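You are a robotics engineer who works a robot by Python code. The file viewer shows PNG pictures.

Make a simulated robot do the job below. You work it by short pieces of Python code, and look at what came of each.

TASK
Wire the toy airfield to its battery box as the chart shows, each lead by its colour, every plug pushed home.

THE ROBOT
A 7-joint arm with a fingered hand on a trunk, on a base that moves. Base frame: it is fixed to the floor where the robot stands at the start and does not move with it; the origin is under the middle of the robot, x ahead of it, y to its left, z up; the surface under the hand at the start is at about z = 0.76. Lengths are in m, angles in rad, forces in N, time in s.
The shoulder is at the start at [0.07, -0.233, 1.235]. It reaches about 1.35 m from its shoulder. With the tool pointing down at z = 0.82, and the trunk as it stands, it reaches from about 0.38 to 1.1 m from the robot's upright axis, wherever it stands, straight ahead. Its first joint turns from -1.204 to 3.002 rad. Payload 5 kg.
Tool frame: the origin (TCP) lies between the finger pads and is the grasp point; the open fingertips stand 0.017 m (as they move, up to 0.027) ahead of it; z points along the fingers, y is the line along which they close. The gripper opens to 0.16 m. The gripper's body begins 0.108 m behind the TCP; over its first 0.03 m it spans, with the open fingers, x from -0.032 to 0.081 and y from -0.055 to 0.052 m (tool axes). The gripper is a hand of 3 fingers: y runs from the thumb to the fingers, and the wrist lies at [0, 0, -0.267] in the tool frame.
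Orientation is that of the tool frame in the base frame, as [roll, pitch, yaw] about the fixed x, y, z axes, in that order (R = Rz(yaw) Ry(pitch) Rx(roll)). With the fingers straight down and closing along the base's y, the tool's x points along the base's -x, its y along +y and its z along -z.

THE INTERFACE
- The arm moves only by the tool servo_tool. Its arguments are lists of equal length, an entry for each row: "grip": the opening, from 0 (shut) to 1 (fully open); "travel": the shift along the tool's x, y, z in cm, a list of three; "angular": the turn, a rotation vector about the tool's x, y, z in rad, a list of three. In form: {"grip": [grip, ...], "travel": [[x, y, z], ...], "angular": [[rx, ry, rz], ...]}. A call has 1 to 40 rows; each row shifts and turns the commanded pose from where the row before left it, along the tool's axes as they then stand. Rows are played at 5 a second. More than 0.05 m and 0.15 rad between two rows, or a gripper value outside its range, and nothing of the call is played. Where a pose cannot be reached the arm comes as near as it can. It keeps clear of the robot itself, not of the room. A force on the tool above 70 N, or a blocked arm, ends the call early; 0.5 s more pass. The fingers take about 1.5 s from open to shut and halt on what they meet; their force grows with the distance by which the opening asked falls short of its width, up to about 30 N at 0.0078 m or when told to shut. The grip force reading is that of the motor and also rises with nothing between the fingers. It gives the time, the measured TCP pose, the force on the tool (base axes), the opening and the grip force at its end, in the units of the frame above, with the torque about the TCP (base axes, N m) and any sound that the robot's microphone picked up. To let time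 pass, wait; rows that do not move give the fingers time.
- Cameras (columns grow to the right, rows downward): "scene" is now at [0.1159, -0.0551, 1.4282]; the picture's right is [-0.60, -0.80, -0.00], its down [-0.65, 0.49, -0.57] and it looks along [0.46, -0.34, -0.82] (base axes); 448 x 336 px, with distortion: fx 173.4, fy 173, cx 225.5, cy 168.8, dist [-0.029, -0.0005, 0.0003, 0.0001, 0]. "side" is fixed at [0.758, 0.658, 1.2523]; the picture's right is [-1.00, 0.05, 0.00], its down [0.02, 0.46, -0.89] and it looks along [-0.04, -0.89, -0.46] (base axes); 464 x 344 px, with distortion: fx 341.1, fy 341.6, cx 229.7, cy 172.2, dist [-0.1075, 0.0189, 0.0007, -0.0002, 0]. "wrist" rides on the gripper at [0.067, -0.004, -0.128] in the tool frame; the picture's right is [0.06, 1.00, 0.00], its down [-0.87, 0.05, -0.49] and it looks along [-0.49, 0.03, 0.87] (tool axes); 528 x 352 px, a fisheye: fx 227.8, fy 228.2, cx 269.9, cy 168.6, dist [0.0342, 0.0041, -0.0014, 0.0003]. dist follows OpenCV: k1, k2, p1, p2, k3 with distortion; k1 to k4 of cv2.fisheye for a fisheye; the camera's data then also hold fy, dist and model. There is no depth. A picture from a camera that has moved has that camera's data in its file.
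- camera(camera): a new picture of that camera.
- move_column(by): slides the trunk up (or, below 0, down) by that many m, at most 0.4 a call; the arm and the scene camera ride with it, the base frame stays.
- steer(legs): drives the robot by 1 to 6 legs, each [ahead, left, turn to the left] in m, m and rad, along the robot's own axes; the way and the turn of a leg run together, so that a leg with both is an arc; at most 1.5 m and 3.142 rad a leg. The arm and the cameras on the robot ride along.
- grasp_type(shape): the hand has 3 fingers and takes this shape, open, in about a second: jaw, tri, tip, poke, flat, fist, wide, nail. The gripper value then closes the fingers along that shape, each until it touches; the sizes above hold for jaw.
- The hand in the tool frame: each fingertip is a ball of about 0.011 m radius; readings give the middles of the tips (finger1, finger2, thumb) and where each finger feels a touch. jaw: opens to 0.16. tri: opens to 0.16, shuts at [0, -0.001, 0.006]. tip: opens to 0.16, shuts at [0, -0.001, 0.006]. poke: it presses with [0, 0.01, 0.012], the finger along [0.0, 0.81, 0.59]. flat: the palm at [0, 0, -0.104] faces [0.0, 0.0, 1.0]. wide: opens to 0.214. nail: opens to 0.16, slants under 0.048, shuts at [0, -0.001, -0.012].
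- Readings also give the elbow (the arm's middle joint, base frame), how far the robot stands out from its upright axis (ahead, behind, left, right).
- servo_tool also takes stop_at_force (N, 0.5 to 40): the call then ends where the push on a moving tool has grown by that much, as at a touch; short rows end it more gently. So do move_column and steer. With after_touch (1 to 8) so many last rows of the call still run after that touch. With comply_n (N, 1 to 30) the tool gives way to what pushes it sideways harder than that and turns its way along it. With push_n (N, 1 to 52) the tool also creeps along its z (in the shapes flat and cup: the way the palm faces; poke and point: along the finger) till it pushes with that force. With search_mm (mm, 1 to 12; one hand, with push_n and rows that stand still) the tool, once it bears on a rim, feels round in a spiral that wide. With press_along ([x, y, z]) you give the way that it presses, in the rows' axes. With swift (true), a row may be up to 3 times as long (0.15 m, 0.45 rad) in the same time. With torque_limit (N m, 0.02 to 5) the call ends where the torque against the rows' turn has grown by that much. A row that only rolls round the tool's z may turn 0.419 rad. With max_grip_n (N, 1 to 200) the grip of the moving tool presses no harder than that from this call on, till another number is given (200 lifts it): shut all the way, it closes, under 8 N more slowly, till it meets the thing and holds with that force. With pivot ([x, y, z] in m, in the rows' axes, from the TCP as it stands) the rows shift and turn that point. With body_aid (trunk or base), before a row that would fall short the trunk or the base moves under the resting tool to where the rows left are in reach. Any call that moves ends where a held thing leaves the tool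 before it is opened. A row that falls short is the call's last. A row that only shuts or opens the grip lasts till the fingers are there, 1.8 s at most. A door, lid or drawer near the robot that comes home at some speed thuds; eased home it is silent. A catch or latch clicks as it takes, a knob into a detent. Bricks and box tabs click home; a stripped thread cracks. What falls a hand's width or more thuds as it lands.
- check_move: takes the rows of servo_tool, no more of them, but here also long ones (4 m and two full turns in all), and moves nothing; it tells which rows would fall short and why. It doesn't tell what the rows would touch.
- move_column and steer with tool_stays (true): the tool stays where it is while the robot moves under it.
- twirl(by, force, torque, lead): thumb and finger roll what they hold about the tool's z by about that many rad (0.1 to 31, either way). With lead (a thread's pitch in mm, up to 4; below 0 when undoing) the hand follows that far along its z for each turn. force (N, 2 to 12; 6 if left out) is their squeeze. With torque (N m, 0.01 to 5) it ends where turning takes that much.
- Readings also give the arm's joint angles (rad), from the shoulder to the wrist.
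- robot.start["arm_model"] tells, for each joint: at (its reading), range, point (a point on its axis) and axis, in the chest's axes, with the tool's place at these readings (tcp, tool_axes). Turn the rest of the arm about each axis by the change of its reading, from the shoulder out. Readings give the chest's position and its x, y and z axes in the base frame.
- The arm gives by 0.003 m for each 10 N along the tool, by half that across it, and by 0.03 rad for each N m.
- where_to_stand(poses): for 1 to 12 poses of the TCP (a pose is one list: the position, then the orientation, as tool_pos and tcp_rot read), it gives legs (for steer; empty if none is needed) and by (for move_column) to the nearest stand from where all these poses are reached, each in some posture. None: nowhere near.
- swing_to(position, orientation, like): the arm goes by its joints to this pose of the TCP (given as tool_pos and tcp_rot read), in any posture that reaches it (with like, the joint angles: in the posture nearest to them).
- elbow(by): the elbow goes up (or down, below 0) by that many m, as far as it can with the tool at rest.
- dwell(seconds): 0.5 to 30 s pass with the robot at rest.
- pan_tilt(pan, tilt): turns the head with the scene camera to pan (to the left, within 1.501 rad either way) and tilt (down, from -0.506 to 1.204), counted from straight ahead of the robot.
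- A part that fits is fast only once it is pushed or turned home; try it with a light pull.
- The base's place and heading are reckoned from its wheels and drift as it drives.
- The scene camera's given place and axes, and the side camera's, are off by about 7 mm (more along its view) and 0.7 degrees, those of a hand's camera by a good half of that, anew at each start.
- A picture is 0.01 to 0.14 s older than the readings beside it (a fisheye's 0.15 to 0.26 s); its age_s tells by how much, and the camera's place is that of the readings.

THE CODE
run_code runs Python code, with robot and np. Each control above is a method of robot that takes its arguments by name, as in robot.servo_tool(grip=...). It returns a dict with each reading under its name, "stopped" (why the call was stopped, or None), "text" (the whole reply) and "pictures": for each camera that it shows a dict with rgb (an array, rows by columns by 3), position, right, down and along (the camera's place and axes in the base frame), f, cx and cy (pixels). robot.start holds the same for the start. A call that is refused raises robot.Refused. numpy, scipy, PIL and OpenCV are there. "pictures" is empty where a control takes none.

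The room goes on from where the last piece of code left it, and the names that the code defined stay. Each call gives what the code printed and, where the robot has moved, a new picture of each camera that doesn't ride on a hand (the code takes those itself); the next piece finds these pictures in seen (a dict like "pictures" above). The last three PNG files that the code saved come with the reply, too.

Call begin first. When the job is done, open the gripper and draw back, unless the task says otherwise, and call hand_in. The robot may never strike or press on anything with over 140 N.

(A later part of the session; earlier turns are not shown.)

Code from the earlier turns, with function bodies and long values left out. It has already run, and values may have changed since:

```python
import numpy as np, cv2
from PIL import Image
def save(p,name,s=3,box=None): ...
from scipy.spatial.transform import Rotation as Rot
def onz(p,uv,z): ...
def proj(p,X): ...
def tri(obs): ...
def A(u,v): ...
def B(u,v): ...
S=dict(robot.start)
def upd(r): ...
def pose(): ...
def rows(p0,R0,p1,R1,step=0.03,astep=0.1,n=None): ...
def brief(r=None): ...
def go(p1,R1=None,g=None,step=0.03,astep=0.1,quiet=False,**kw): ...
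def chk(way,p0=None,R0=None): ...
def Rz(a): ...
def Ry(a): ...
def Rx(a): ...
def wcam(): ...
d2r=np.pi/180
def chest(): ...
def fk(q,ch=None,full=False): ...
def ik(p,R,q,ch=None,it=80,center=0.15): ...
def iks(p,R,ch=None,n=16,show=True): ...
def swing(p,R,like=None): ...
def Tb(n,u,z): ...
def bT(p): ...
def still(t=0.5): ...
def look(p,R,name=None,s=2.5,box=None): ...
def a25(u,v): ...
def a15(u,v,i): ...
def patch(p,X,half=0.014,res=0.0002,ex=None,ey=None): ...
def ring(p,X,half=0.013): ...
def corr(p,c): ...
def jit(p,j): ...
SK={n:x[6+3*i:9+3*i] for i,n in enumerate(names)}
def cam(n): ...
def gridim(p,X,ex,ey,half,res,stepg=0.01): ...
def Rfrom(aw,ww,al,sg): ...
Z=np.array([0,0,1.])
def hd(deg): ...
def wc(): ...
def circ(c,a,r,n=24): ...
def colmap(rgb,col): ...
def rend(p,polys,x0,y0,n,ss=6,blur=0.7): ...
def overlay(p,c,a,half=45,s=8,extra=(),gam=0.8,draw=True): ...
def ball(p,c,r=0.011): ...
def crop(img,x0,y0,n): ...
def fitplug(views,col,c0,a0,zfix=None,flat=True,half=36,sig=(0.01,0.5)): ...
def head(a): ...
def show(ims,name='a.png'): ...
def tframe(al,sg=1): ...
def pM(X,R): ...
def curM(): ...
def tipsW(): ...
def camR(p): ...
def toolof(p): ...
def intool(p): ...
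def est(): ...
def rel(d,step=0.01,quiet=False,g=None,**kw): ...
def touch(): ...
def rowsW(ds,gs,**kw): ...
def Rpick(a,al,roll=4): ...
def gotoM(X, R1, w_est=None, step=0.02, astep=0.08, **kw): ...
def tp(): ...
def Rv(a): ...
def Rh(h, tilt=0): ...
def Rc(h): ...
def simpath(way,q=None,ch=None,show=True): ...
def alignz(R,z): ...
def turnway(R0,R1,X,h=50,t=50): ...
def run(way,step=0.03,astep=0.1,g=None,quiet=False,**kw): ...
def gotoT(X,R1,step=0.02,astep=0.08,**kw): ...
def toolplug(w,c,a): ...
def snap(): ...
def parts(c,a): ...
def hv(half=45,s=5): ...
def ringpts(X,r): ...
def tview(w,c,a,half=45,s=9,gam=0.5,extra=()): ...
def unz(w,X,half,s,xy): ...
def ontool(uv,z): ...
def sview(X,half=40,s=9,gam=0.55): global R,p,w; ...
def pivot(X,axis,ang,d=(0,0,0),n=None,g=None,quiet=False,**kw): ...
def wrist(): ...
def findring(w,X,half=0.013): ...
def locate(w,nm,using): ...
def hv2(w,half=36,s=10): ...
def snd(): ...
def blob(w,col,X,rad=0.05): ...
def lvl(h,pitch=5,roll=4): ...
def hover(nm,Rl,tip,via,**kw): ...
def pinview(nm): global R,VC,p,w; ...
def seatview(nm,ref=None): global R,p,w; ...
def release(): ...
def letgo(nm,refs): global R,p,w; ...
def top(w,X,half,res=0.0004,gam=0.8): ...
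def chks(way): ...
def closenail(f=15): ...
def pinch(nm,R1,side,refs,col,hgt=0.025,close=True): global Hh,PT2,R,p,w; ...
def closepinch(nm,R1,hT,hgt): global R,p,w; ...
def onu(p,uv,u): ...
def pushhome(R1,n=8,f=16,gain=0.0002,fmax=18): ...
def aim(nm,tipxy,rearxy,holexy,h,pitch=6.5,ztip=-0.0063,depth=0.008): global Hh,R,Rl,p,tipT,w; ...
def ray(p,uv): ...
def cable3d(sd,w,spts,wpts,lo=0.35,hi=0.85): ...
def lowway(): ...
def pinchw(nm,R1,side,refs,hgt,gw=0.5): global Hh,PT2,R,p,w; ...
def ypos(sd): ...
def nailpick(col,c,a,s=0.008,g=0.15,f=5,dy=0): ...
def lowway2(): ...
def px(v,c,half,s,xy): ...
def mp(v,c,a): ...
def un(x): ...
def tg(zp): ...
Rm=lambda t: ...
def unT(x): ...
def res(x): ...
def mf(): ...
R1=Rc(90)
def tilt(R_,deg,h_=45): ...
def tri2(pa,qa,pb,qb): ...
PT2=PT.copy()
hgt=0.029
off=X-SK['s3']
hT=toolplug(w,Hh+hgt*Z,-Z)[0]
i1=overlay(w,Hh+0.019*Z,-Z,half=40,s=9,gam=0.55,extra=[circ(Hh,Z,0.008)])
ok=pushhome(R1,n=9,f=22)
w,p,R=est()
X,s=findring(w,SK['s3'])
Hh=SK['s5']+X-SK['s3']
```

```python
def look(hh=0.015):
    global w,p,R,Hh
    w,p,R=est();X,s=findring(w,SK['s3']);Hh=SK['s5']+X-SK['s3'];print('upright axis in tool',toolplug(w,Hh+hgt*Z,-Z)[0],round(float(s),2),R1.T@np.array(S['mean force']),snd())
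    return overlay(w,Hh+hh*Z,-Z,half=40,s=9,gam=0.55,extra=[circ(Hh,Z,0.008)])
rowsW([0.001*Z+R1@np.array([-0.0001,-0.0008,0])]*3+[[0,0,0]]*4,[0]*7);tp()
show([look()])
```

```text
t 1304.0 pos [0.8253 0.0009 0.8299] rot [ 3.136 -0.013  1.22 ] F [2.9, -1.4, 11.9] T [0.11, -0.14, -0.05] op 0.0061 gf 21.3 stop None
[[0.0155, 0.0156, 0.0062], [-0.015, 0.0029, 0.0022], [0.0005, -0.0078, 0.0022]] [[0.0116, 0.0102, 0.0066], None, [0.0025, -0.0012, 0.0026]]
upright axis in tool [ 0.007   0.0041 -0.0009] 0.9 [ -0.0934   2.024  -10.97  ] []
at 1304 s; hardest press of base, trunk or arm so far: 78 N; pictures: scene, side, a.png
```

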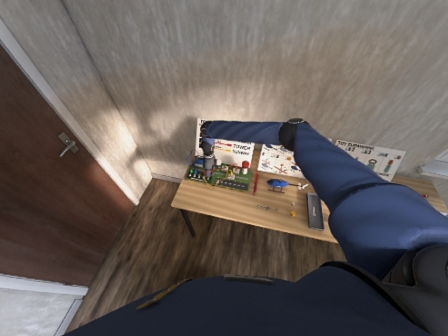

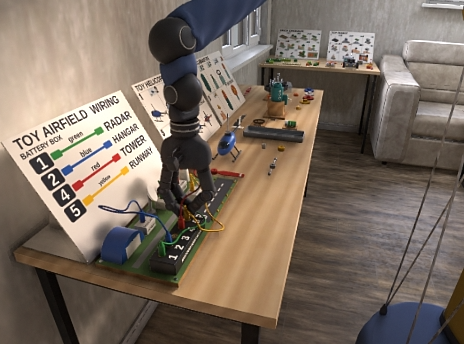

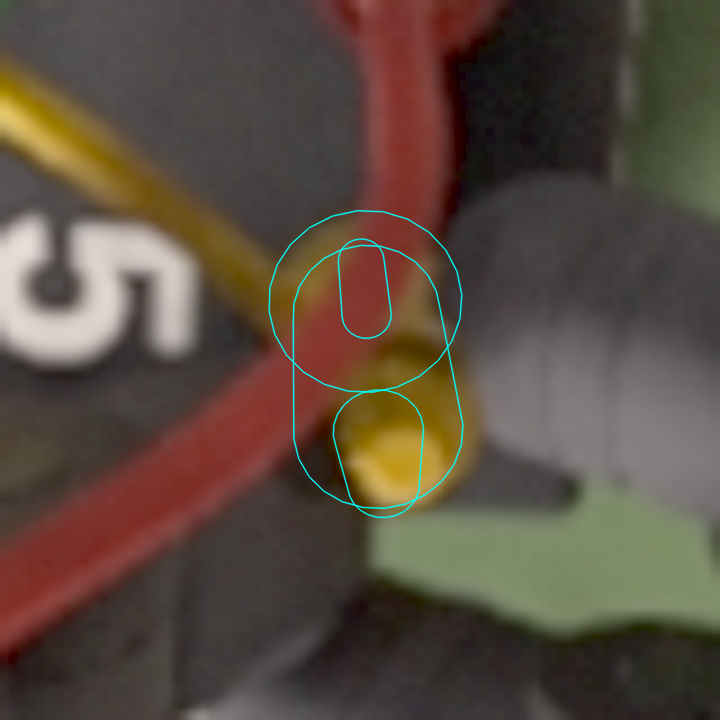

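```python
ok=pushhome(R1,n=5,f=22,gain=0.00015,fmax=19);print(ok);tp()
show([look(0.012)])
```

```text
t 1305.1 pos [0.8246 0.0003 0.8289] rot [ 3.136 -0.013  1.222] F [1.5, -1.6, 13.3] T [0.1, -0.18, -0.01] op 0.0061 gf 22.3 stop None
   [ -0.513    1.7191 -13.37  ] [] [[0.0122, 0.0101, 0.006], None, [0.0032, -0.0015, 0.0019]]
t 1306.2 pos [0.8247 0.0001 0.8283] rot [ 3.138 -0.013  1.222] F [-0.5, -1.8, 17.4] T [0.13, -0.19, -0.01] op 0.0063 gf 21.9 stop None
   [ -1.7906   0.3431 -16.14  ] [] [[0.012, 0.0096, 0.0059], None, [0.0031, -0.0009, 0.0014]]
t 1307.3 pos [ 0.8255 -0.0005  0.8247] rot [ 3.138 -0.012  1.222] F [-0.2, -0.8, 11.0] T [0.1, -0.14, 0.0] op 0.006 gf 21.5 stop None
   [ -0.5365   0.0463 -11.98  ] ['heard: snap'] [[0.0116, 0.0106, 0.0058], None, [0.0037, -0.0013, 0.0017]]
t 1308.2 pos [ 0.8256 -0.0004  0.8244] rot [ 3.138 -0.013  1.22 ] F [-1.2, -2.1, 14.9] T [0.15, -0.2, -0.02] op 0.006 gf 22.6 stop None
   [ -1.8598   0.3577 -14.79  ] []
True
[[0.0155, 0.0156, 0.0062], [-0.015, 0.0029, 0.0022], [0.0005, -0.0078, 0.0022]] [[0.0121, 0.0095, 0.006], None, [0.0024, -0.0007, 0.0026]]
upright axis in tool [ 0.0078  0.004  -0.0073] 0.9 [ -1.8598   0.3577 -14.79  ] []
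at 1308 s; hardest press of base, trunk or arm so far: 78 N; pictures: scene, side, a.png
```

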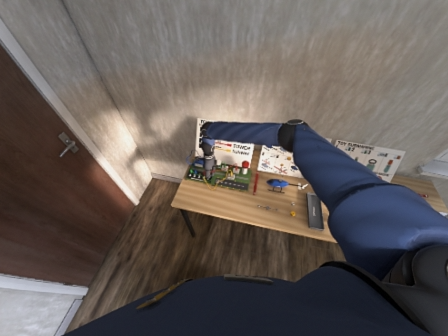

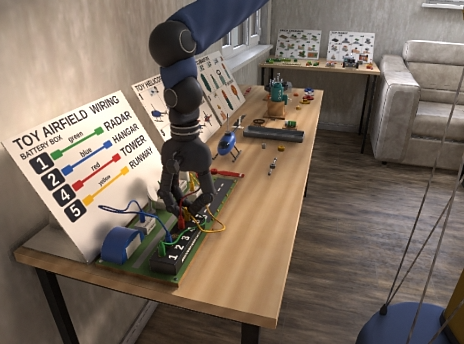

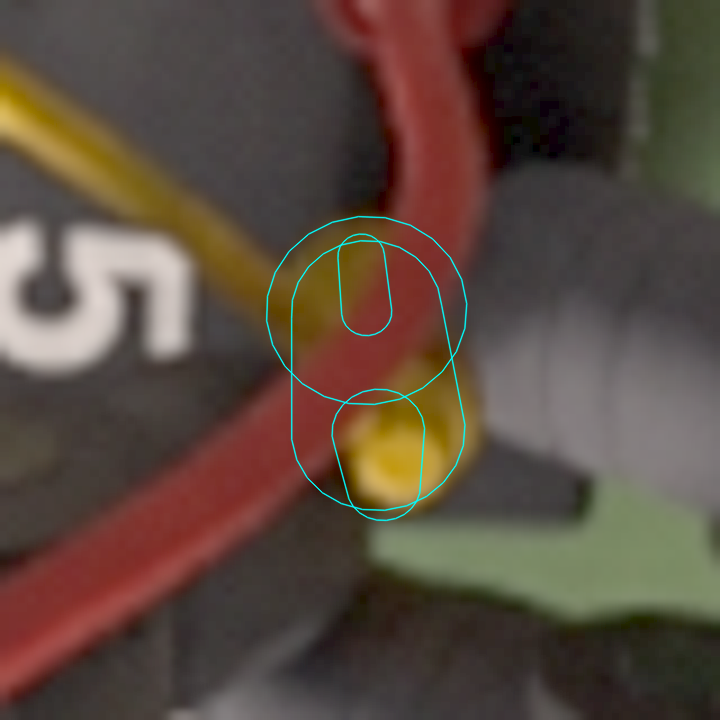

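```python
rowsW([0.001*Z]*3+[[0,0,0]]*2,[0]*5);print(R1.T@np.array(S['mean force']))
rowsW([[0,0,0]]*2+[0.001*Z]*8,[0.04,0.08,0.12,0.16,0.2,0.25,0.3,0.36,0.42,0.48]);tp();print(snd())
rowsW([0.004*Z]*3+[[0,0,0]]*2,[0.52,0.56,0.6,0.6,0.6]);tp()
i1=look(0.012);save(w,'b.png',2);show([i1])
```

```text
t 1309.3 pos [ 0.8254 -0.0005  0.8249] rot [ 3.138 -0.012  1.22 ] F [0.9, -0.1, 8.3] T [0.08, -0.12, -0.01] op 0.0059 gf 22.4 stop None
[-0.9332  2.202  -8.75  ]
t 1312.8 pos [ 0.8245 -0.0003  0.8295] rot [ 3.137 -0.003  1.221] F [0.1, -0.3, -0.5] T [0.0, -0.02, 0.01] op 0.0751 gf 0.1 stop None
[[0.0147, 0.0481, 0.0058], [-0.0143, 0.0475, 0.006], [0.0002, -0.0503, 0.0052]] no touch
[]
t 1314.0 pos [ 0.8238 -0.0025  0.8422] rot [ 3.137 -0.003  1.219] F [0.4, -0.7, -0.1] T [0.01, 0.03, -0.01] op 0.0951 gf 0.1 stop None
[[0.0144, 0.0581, 0.006], [-0.0148, 0.0578, 0.0059], [-0.0002, -0.0598, 0.0047]] no touch
upright axis in tool [0.0092 0.0043 0.0102] 0.87 [ 0.3135 -0.1035  0.08  ] []
at 1314 s; hardest press of base, trunk or arm so far: 78 N; pictures: scene, side, b.png, a.png
```

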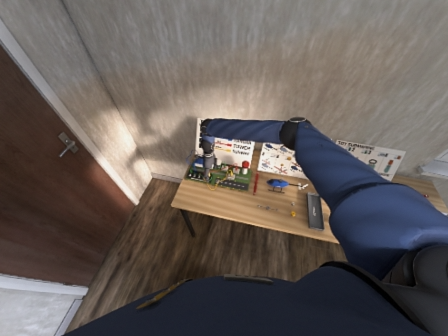

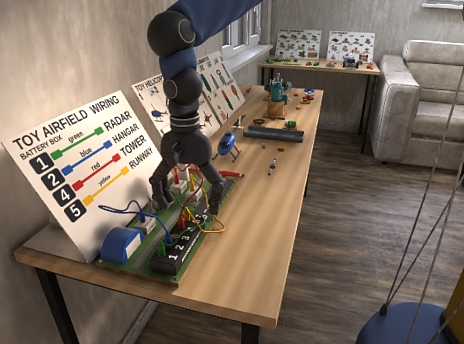

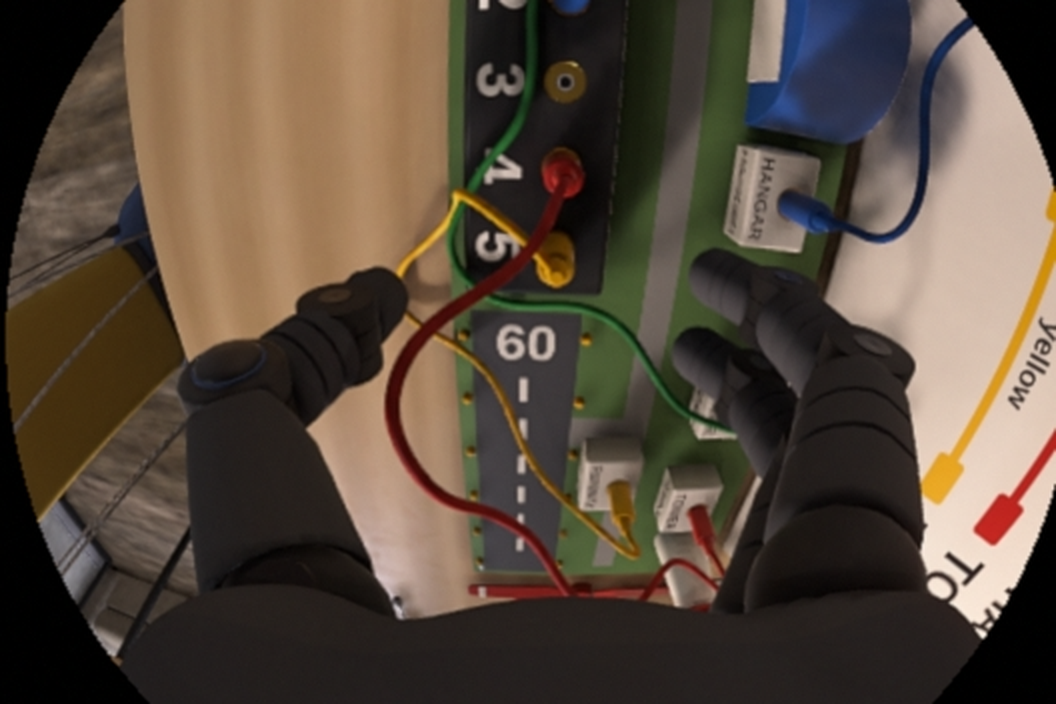

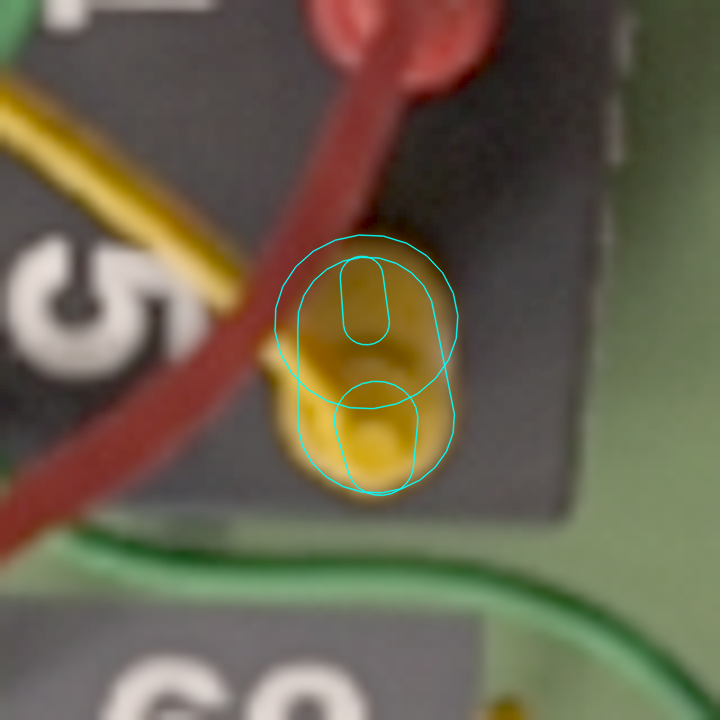

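```python
p0,R0=pose()
print(chks([(p0+0.13*Z,R0)]))
r=go(p0+0.13*Z,step=0.012,stop_at_force=4);still()
w,p,R=est();save(w,'a.png',2.5)
save(cam('side'),'c.png',8,(100,140,250,280));print(S['joint angles'],bT(S['elbow']))
```

```text
(2, 'every row is in reach')
t 1319.6 pos [ 0.8239 -0.0013  0.9705] rot [ 3.137 -0.003  1.219] F [0.5, 0.2, 0.0] T [-0.03, 0.0, 0.02] op 0.0951 gf 0.1 stop None
[1.365, 0.286, -1.695, 1.354, -1.346, -0.162, 2.983] [ 0.6916 -0.1249  1.4335]
at 1320 s; hardest press of base, trunk or arm so far: 78 N; pictures: scene, side, a.png, c.png
```

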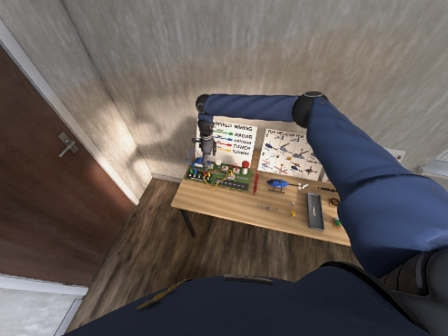

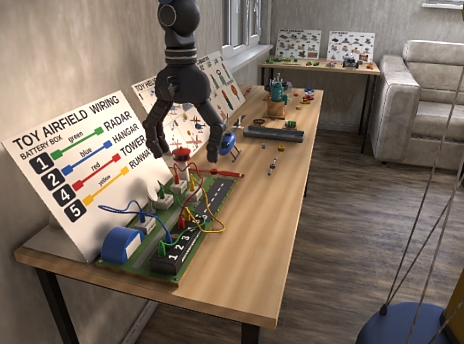

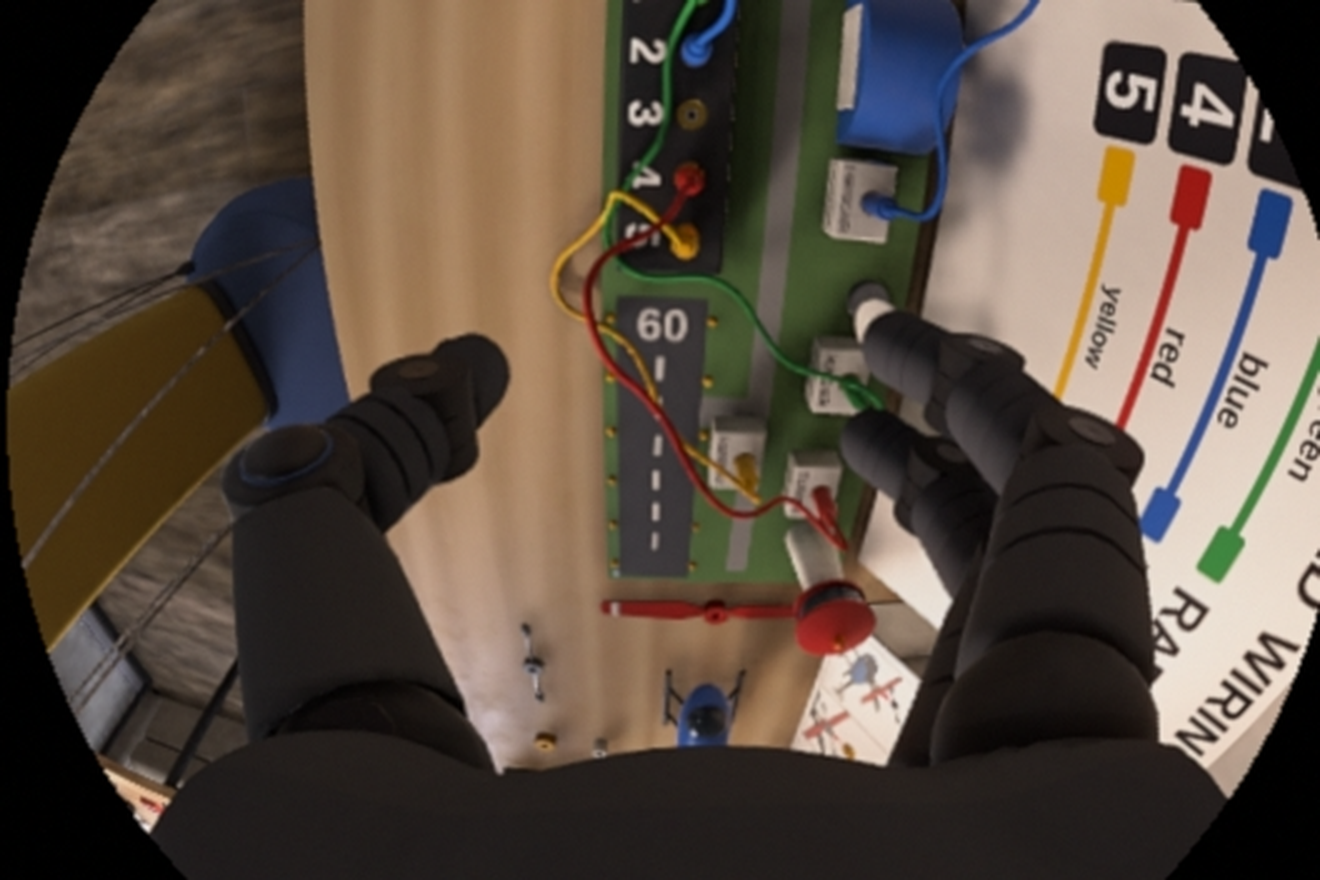

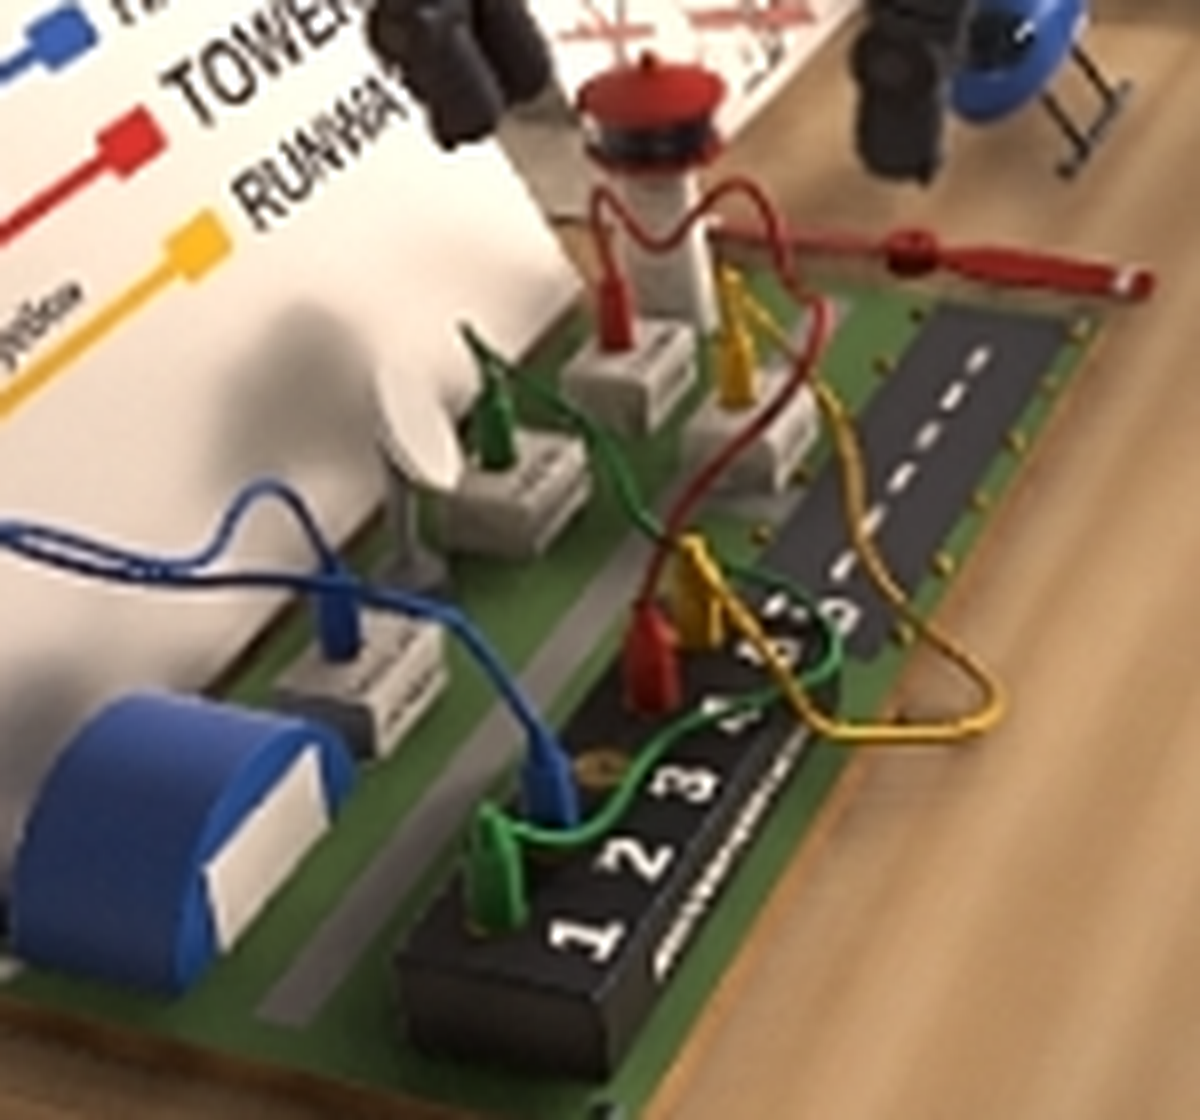

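```python
Rn=pose()[1]
Rt=Rot.from_rotvec(-hd(90)*25*d2r).as_matrix()@Rc(90)
wayA=[(Tb(.66,.33,.97),Rc(90)),(Tb(.67,.335,.90),Rt),(Tb(.685,.335,.815),Rt)]
c_=chks(wayA);print(c_)
if 'every row' in c_[1]:
    run(wayA[:1],step=0.03,g=0.15);run(wayA[1:],step=0.015,stop_at_force=5);still()
    w,p,R=est();save(w,'a.png',2.5)
    show([overlay(w,SK[n_]+0.012*Z,-Z,half=28,s=8,gam=0.5,draw=False) for n_ in ['s1','s2','s4']],'b.png')
    show([overlay(w,SK[n_]+0.012*Z,-Z,half=28,s=8,gam=0.5,extra=[circ(SK[n_],Z,0.008)]) for n_ in ['s1','s2','s4']],'c.png')
```

```text
(5, 'would fall short: row 1, 2, 3, 4, 5 (row 1: joint 5, 7 at its end (1 is at the shoulder); short by 0.01 m and 0.0 rad; another posture of the arm reac')
at 1320 s; hardest press of base, trunk or arm so far: 78 N; pictures: scene, side
```

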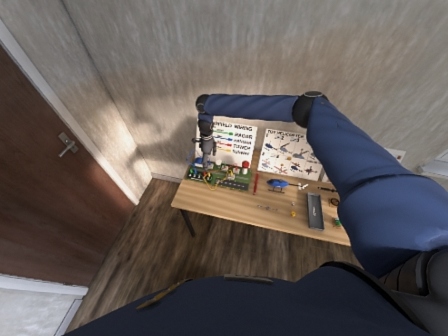

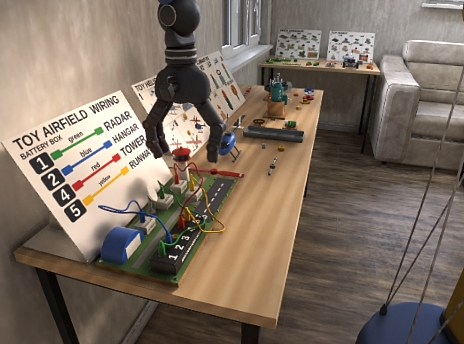

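```python
wayA=[(Tb(.76,.31,.975),Rc(125)),(Tb(.70,.36,.975),Rc(180)),(Tb(.68,.39,.90),Rc(180)),(Tb(.685,.39,.805),Rc(180))]
c_=chks(wayA);print(c_)
if 'every row' in c_[1]:
    run(wayA[:2],step=0.03,astep=0.12,g=0.5);run(wayA[2:],step=0.015,stop_at_force=5);still()
    w,p,R=est();save(w,'a.png',2.5)
    X,s=findring(w,SK['s3']);off=X-SK['s3'];print(bT(off)*1000,s)
    if s<0.5: off=0*off
    show([overlay(w,SK[n_]+off+0.012*Z,-Z,half=28,s=8,gam=0.5,draw=False) for n_ in ['s1','s2','s4']],'b.png')
    show([overlay(w,SK[n_]+off+0.012*Z,-Z,half=28,s=8,gam=0.5,extra=[circ(SK[n_]+off,Z,0.008)]) for n_ in ['s1','s2','s4']],'c.png')
```

```text
(9, 'every row is in reach')
t 1323.4 pos [0.7812 0.0971 0.9771] rot [-3.14  -0.004  2.797] F [0.0, 0.2, 0.5] T [0.0, 0.04, 0.01] op 0.0803 gf 0.0 stop None
[1.522, 0.117, -1.969, 1.403, -1.166, 0.016, 1.646] [ 0.68 -0.03  1.51]
t 1331.0 pos [0.7762 0.1333 0.8042] rot [3.14  0.003 2.792] F [-0.4, 0.5, 0.4] T [0.03, -0.02, 0.0] op 0.0803 gf 0.1 stop None
[1.321, -0.016, -2.07, 1.121, -1.019, -0.03, 1.543] [0.64 0.03 1.39]
[2.4 1.8 0. ] 0.6237357
at 1332 s; hardest press of base, trunk or arm so far: 78 N; pictures: scene, side, a.png, b.png, c.png
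```

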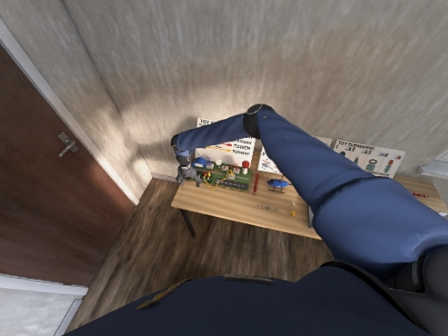

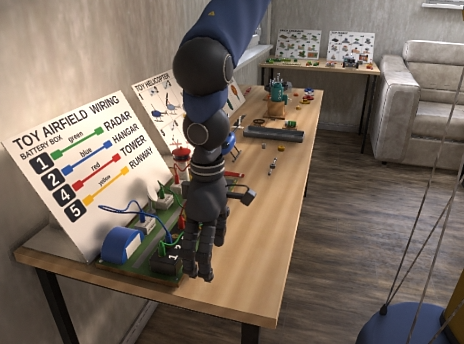

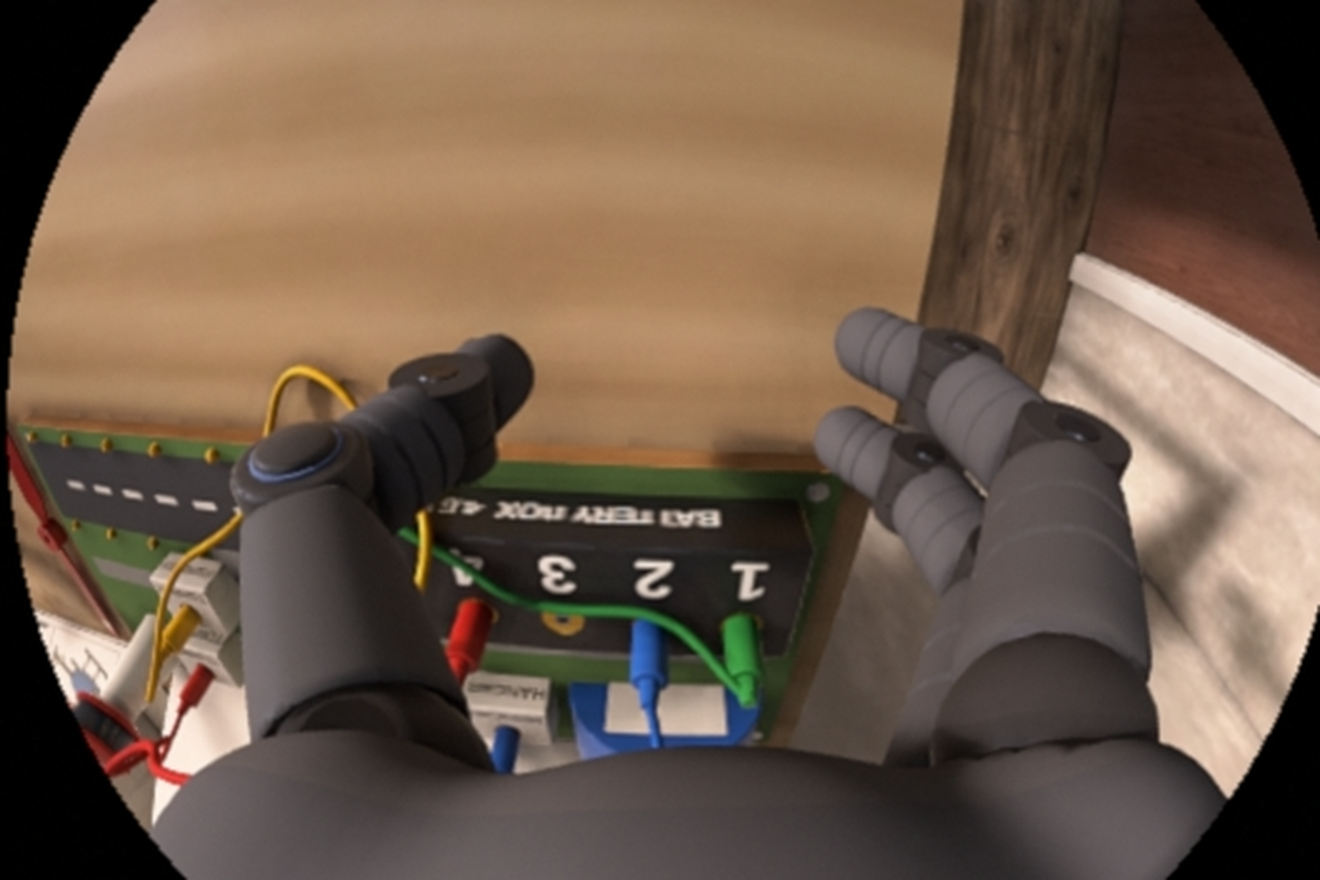

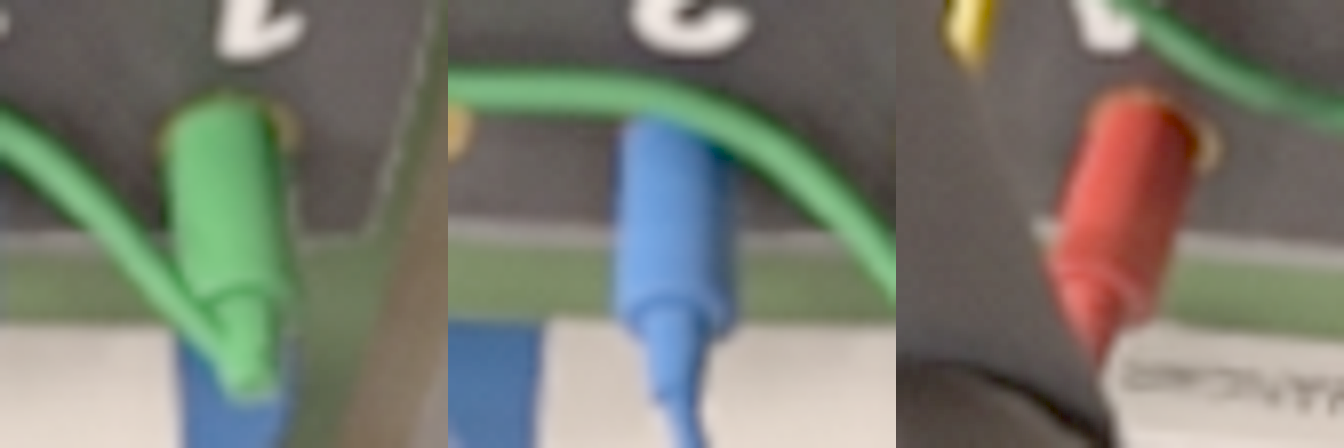

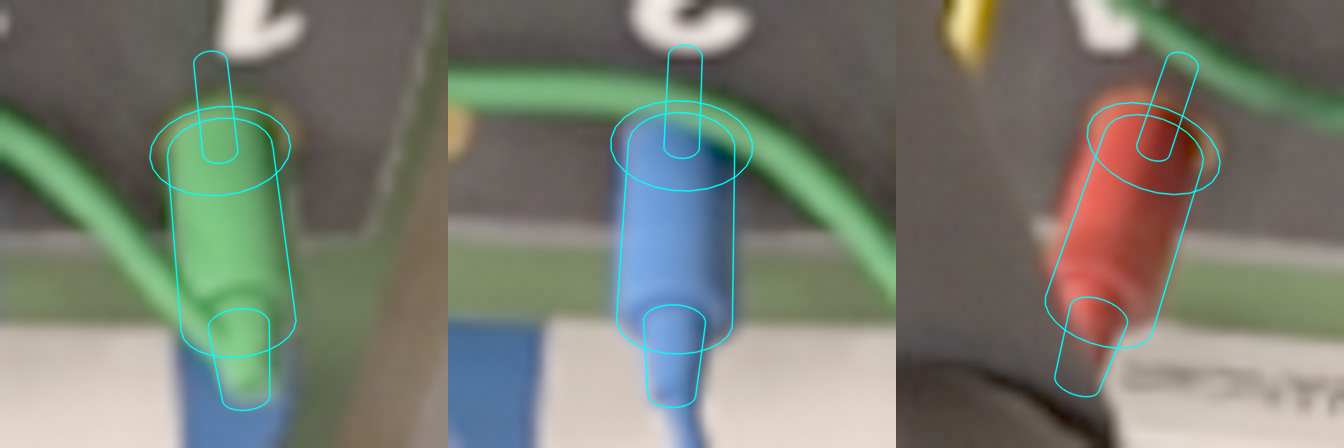

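```python
ims=[];ims2=[];VV=[w]
for X_,R_ in [(Tb(.655,.39,.79),Rc(180)),(Tb(.70,.395,.865),Rc(180))]:
    c_=chks([(X_,R_)]);print(c_)
    go(X_,R_,step=0.015,stop_at_force=5,quiet=True);still()
    w,p,R=est();VV.append(w)
    ims.append(np.hstack([overlay(w,SK[n_]+0.012*Z,-Z,half=24,s=9,gam=0.5,draw=False) for n_ in ['s1','s2','s4']]))
Image.fromarray(np.vstack(ims)).save('b.png');save(w,'a.png',2.5)
```

```text
(1, 'every row is in reach')
(1, 'every row is in reach')
at 1338 s; hardest press of base, trunk or arm so far: 78 N; pictures: scene, side, b.png, a.png
```

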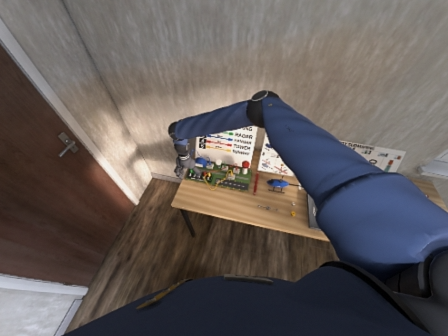

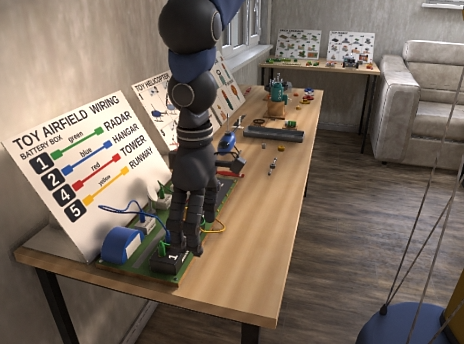

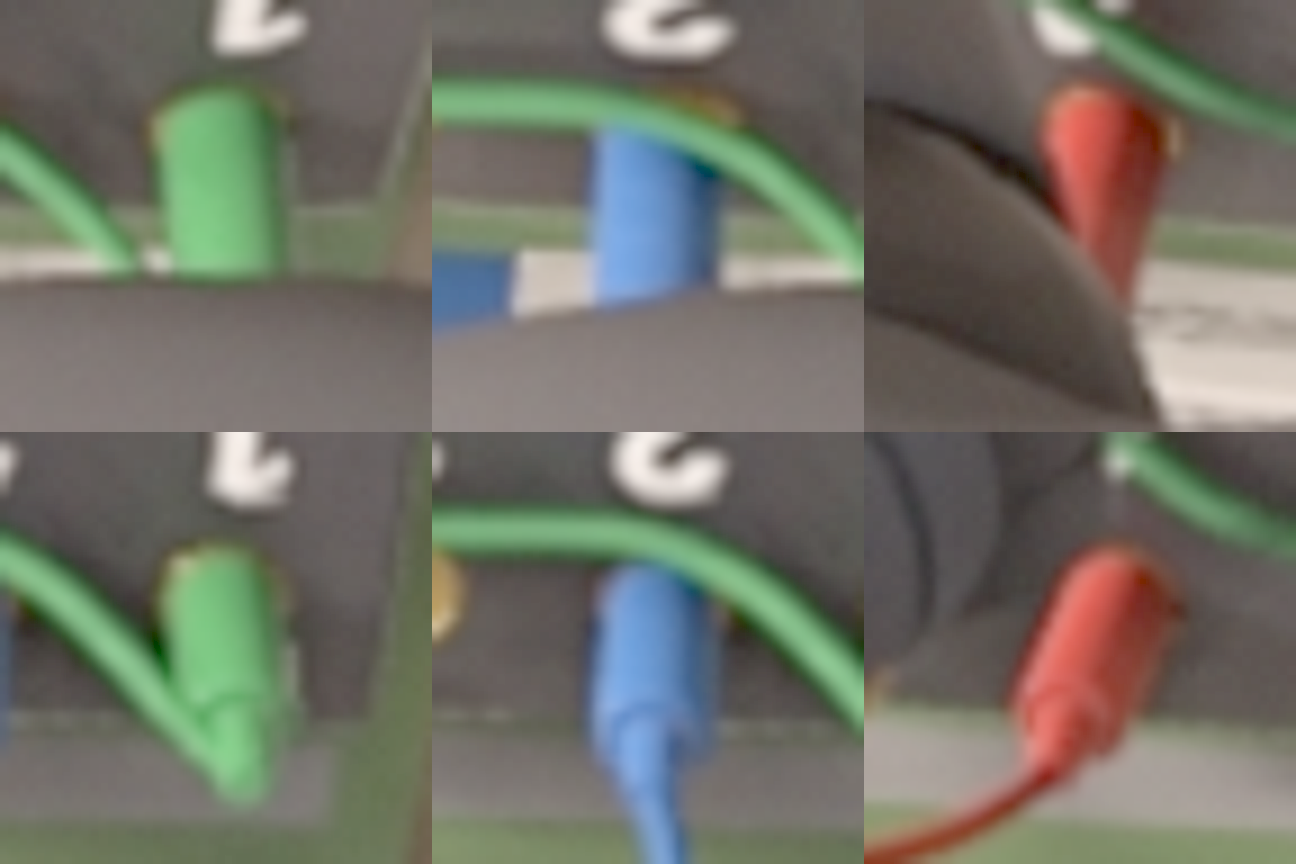

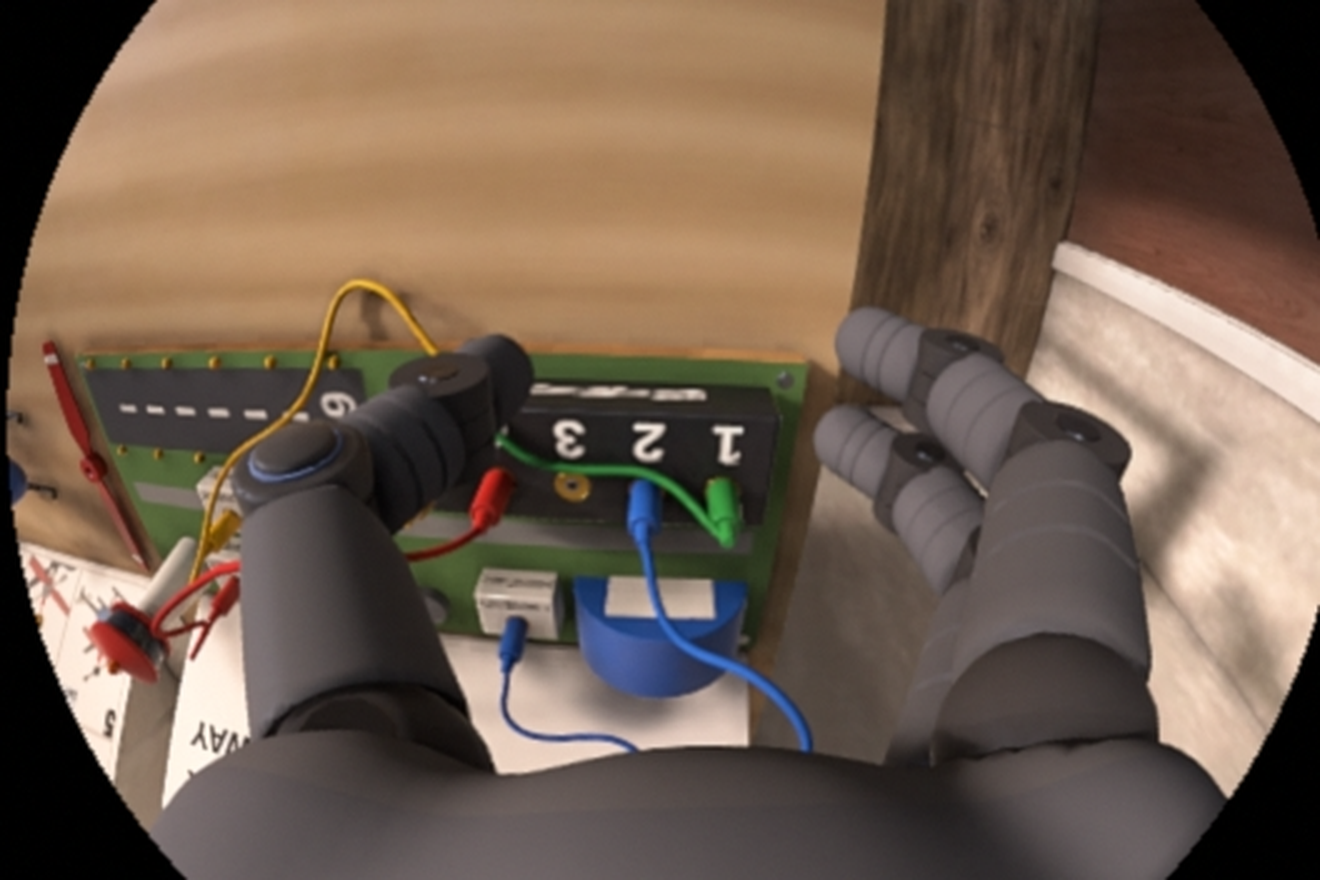

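```python
wayB=[(Tb(.66,.39,.87),Rc(180)),(Tb(.66,.39,.87),Rc(270)),(Tb(.66,.39,.87),Rc(359)),(Tb(.67,.387,.82),Rc(359)),(Tb(.695,.387,.815),Rc(359))]
c_=chks(wayB);print(c_)
if 'every row' in c_[1]:
    run(wayB[:3],step=0.03,astep=0.13,g=0.25);run(wayB[3:],step=0.012,stop_at_force=4);still()
    w,p,R=est();wtop=w;save(w,'a.png',2.5)
    X,s=findring(w,SK['s3']);off=X-SK['s3'];print(bT(off)*1000,s)
    show([overlay(w,SK[n_]+off+0.012*Z,-Z,half=28,s=8,gam=0.5,draw=False) for n_ in ['s1','s2','s4']],'b.png')
    show([overlay(w,SK[n_]+off+0.012*Z,-Z,half=28,s=8,gam=0.5,extra=[circ(SK[n_]+off,Z,0.008)]) for n_ in ['s1','s2','s4']],'c.png')
```

```text
(15, 'every row is in reach')
t 1344.2 pos [0.7535 0.1408 0.8682] rot [ 3.14  -0.007 -0.365] F [-0.8, -0.8, 0.1] T [-0.05, -0.01, 0.02] op 0.04 gf 0.1 stop None
[1.506, -0.049, -2.246, 1.318, -0.904, 0.08, -1.356] [0.65 0.05 1.49]
t 1347.5 pos [0.7855 0.1245 0.8168] rot [ 3.14   0.003 -0.366] F [0.0, -0.3, -0.7] T [0.03, -0.02, -0.05] op 0.04 gf 0.0 stop None
[1.405, -0.049, -2.224, 1.148, -0.915, 0.093, -1.491] [0.64 0.05 1.43]
[-1.  -0.6  0. ] 0.9023393
at 1348 s; hardest press of base, trunk or arm so far: 78 N; pictures: scene, side, a.png, b.png, c.png
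```

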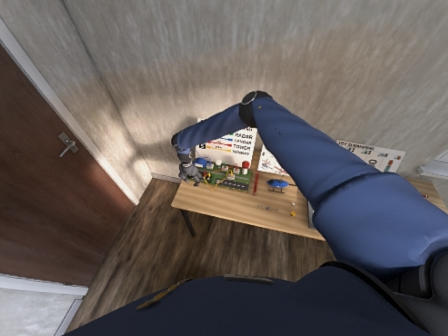

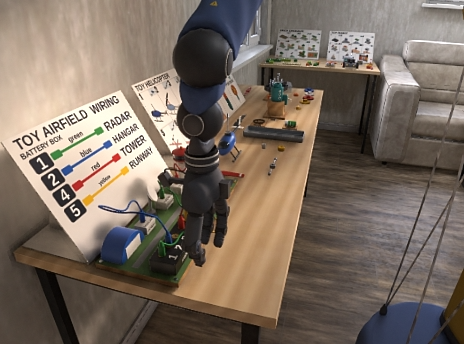

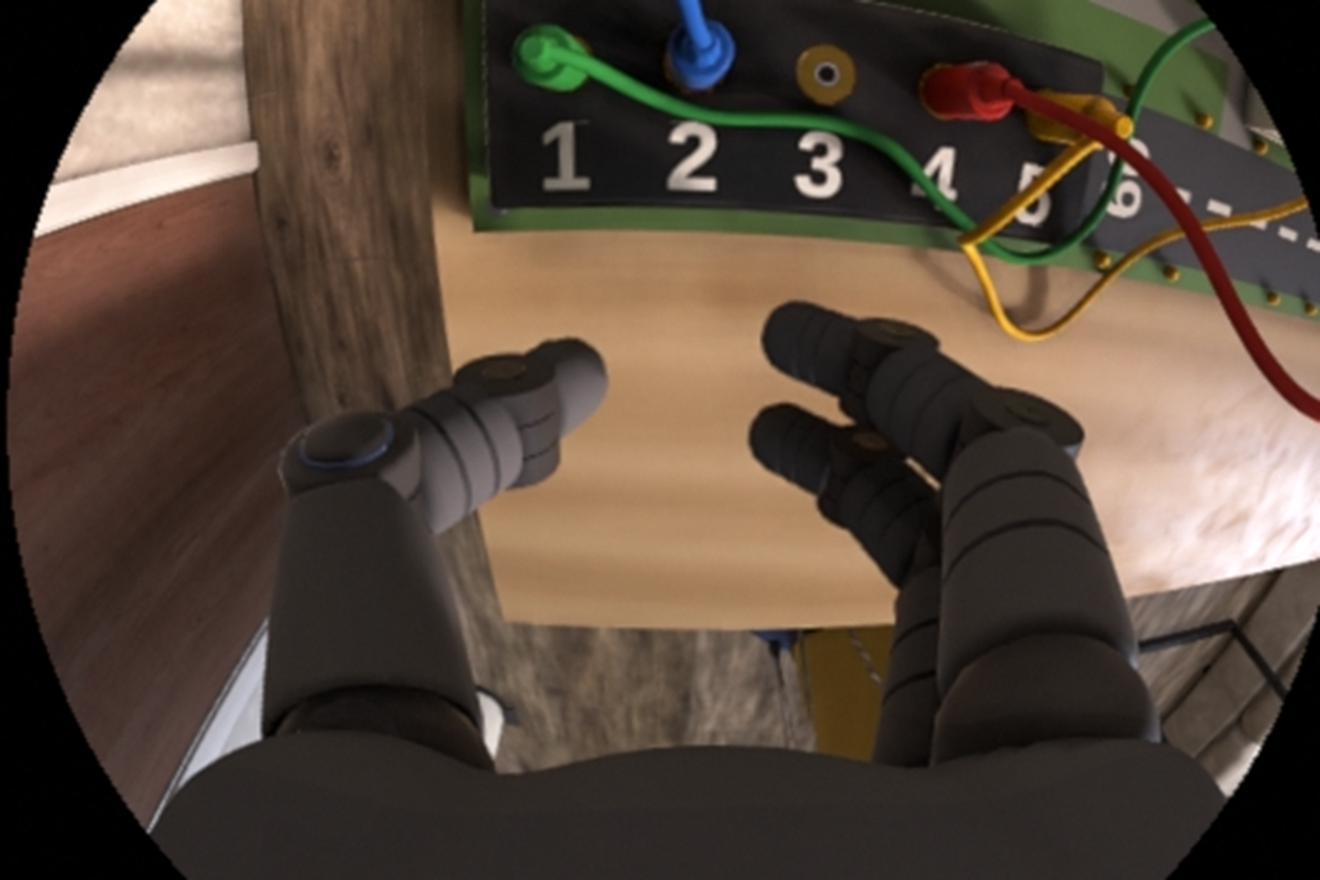

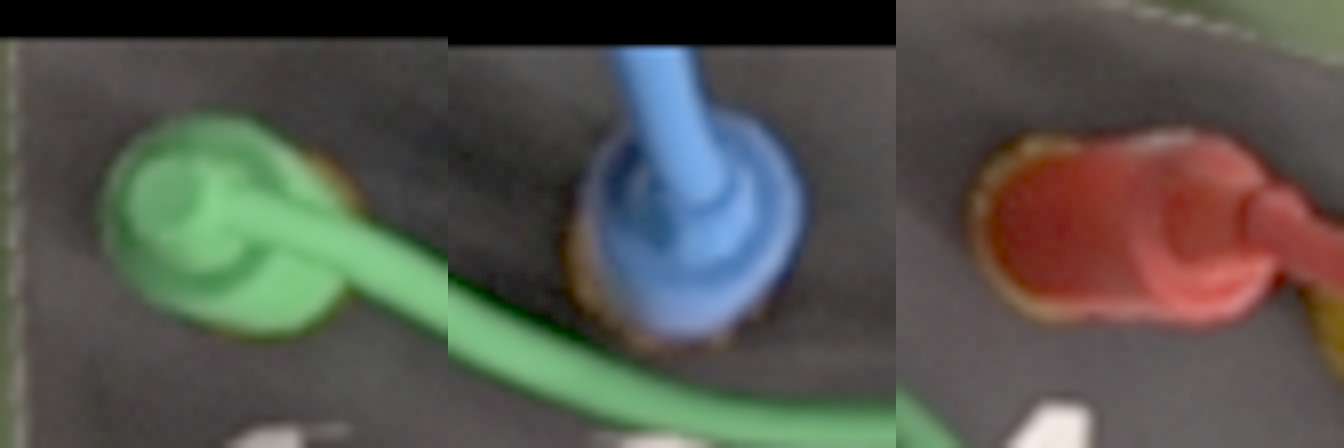

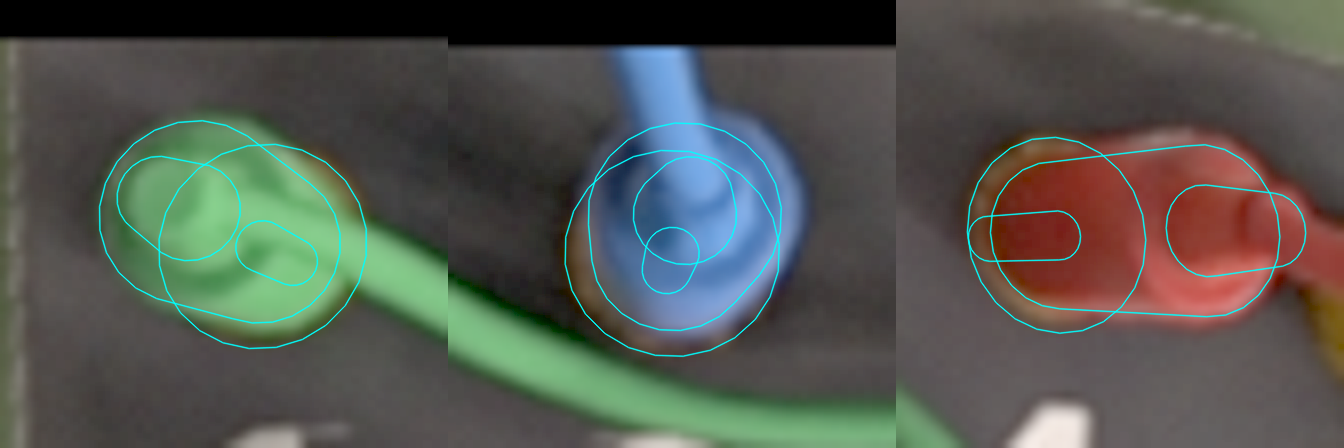

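```python
Rq=Rc(359);LR=[];rowsI=[]
for X_ in [Tb(.69,.325,.82),Tb(.695,.455,.815)]:
    c_=chks([(X_,Rq)]);print(c_)
    if 'every row' not in c_[1]: continue
    go(X_,Rq,step=0.012,stop_at_force=4,quiet=True);still()
    w,p,R=est();X,s=findring(w,SK['s3']);off=X-SK['s3'];print(bT(off)*1000,s);LR.append((w,off))
    rowsI.append(np.hstack([overlay(w,SK['s2']+off+0.012*Z,-Z,half=26,s=12,gam=0.5,draw=d_,extra=[circ(SK['s2']+off,Z,0.008)]) for d_ in (False,True)]))
Image.fromarray(np.vstack(rowsI)).save('b.png')
show([np.array(Image.fromarray(v['rgb']).crop((100,0,440,110)).resize((680*1,220))) for v,o in LR],'a.png')
```

```text
(1, 'every row is in reach')
[-1.6 -0.   0. ] 0.88727427
(2, 'every row is in reach')
[-1.8 -0.2  0. ] 0.7163412
at 1358 s; hardest press of base, trunk or arm so far: 78 N; pictures: scene, side, b.png, a.png
```

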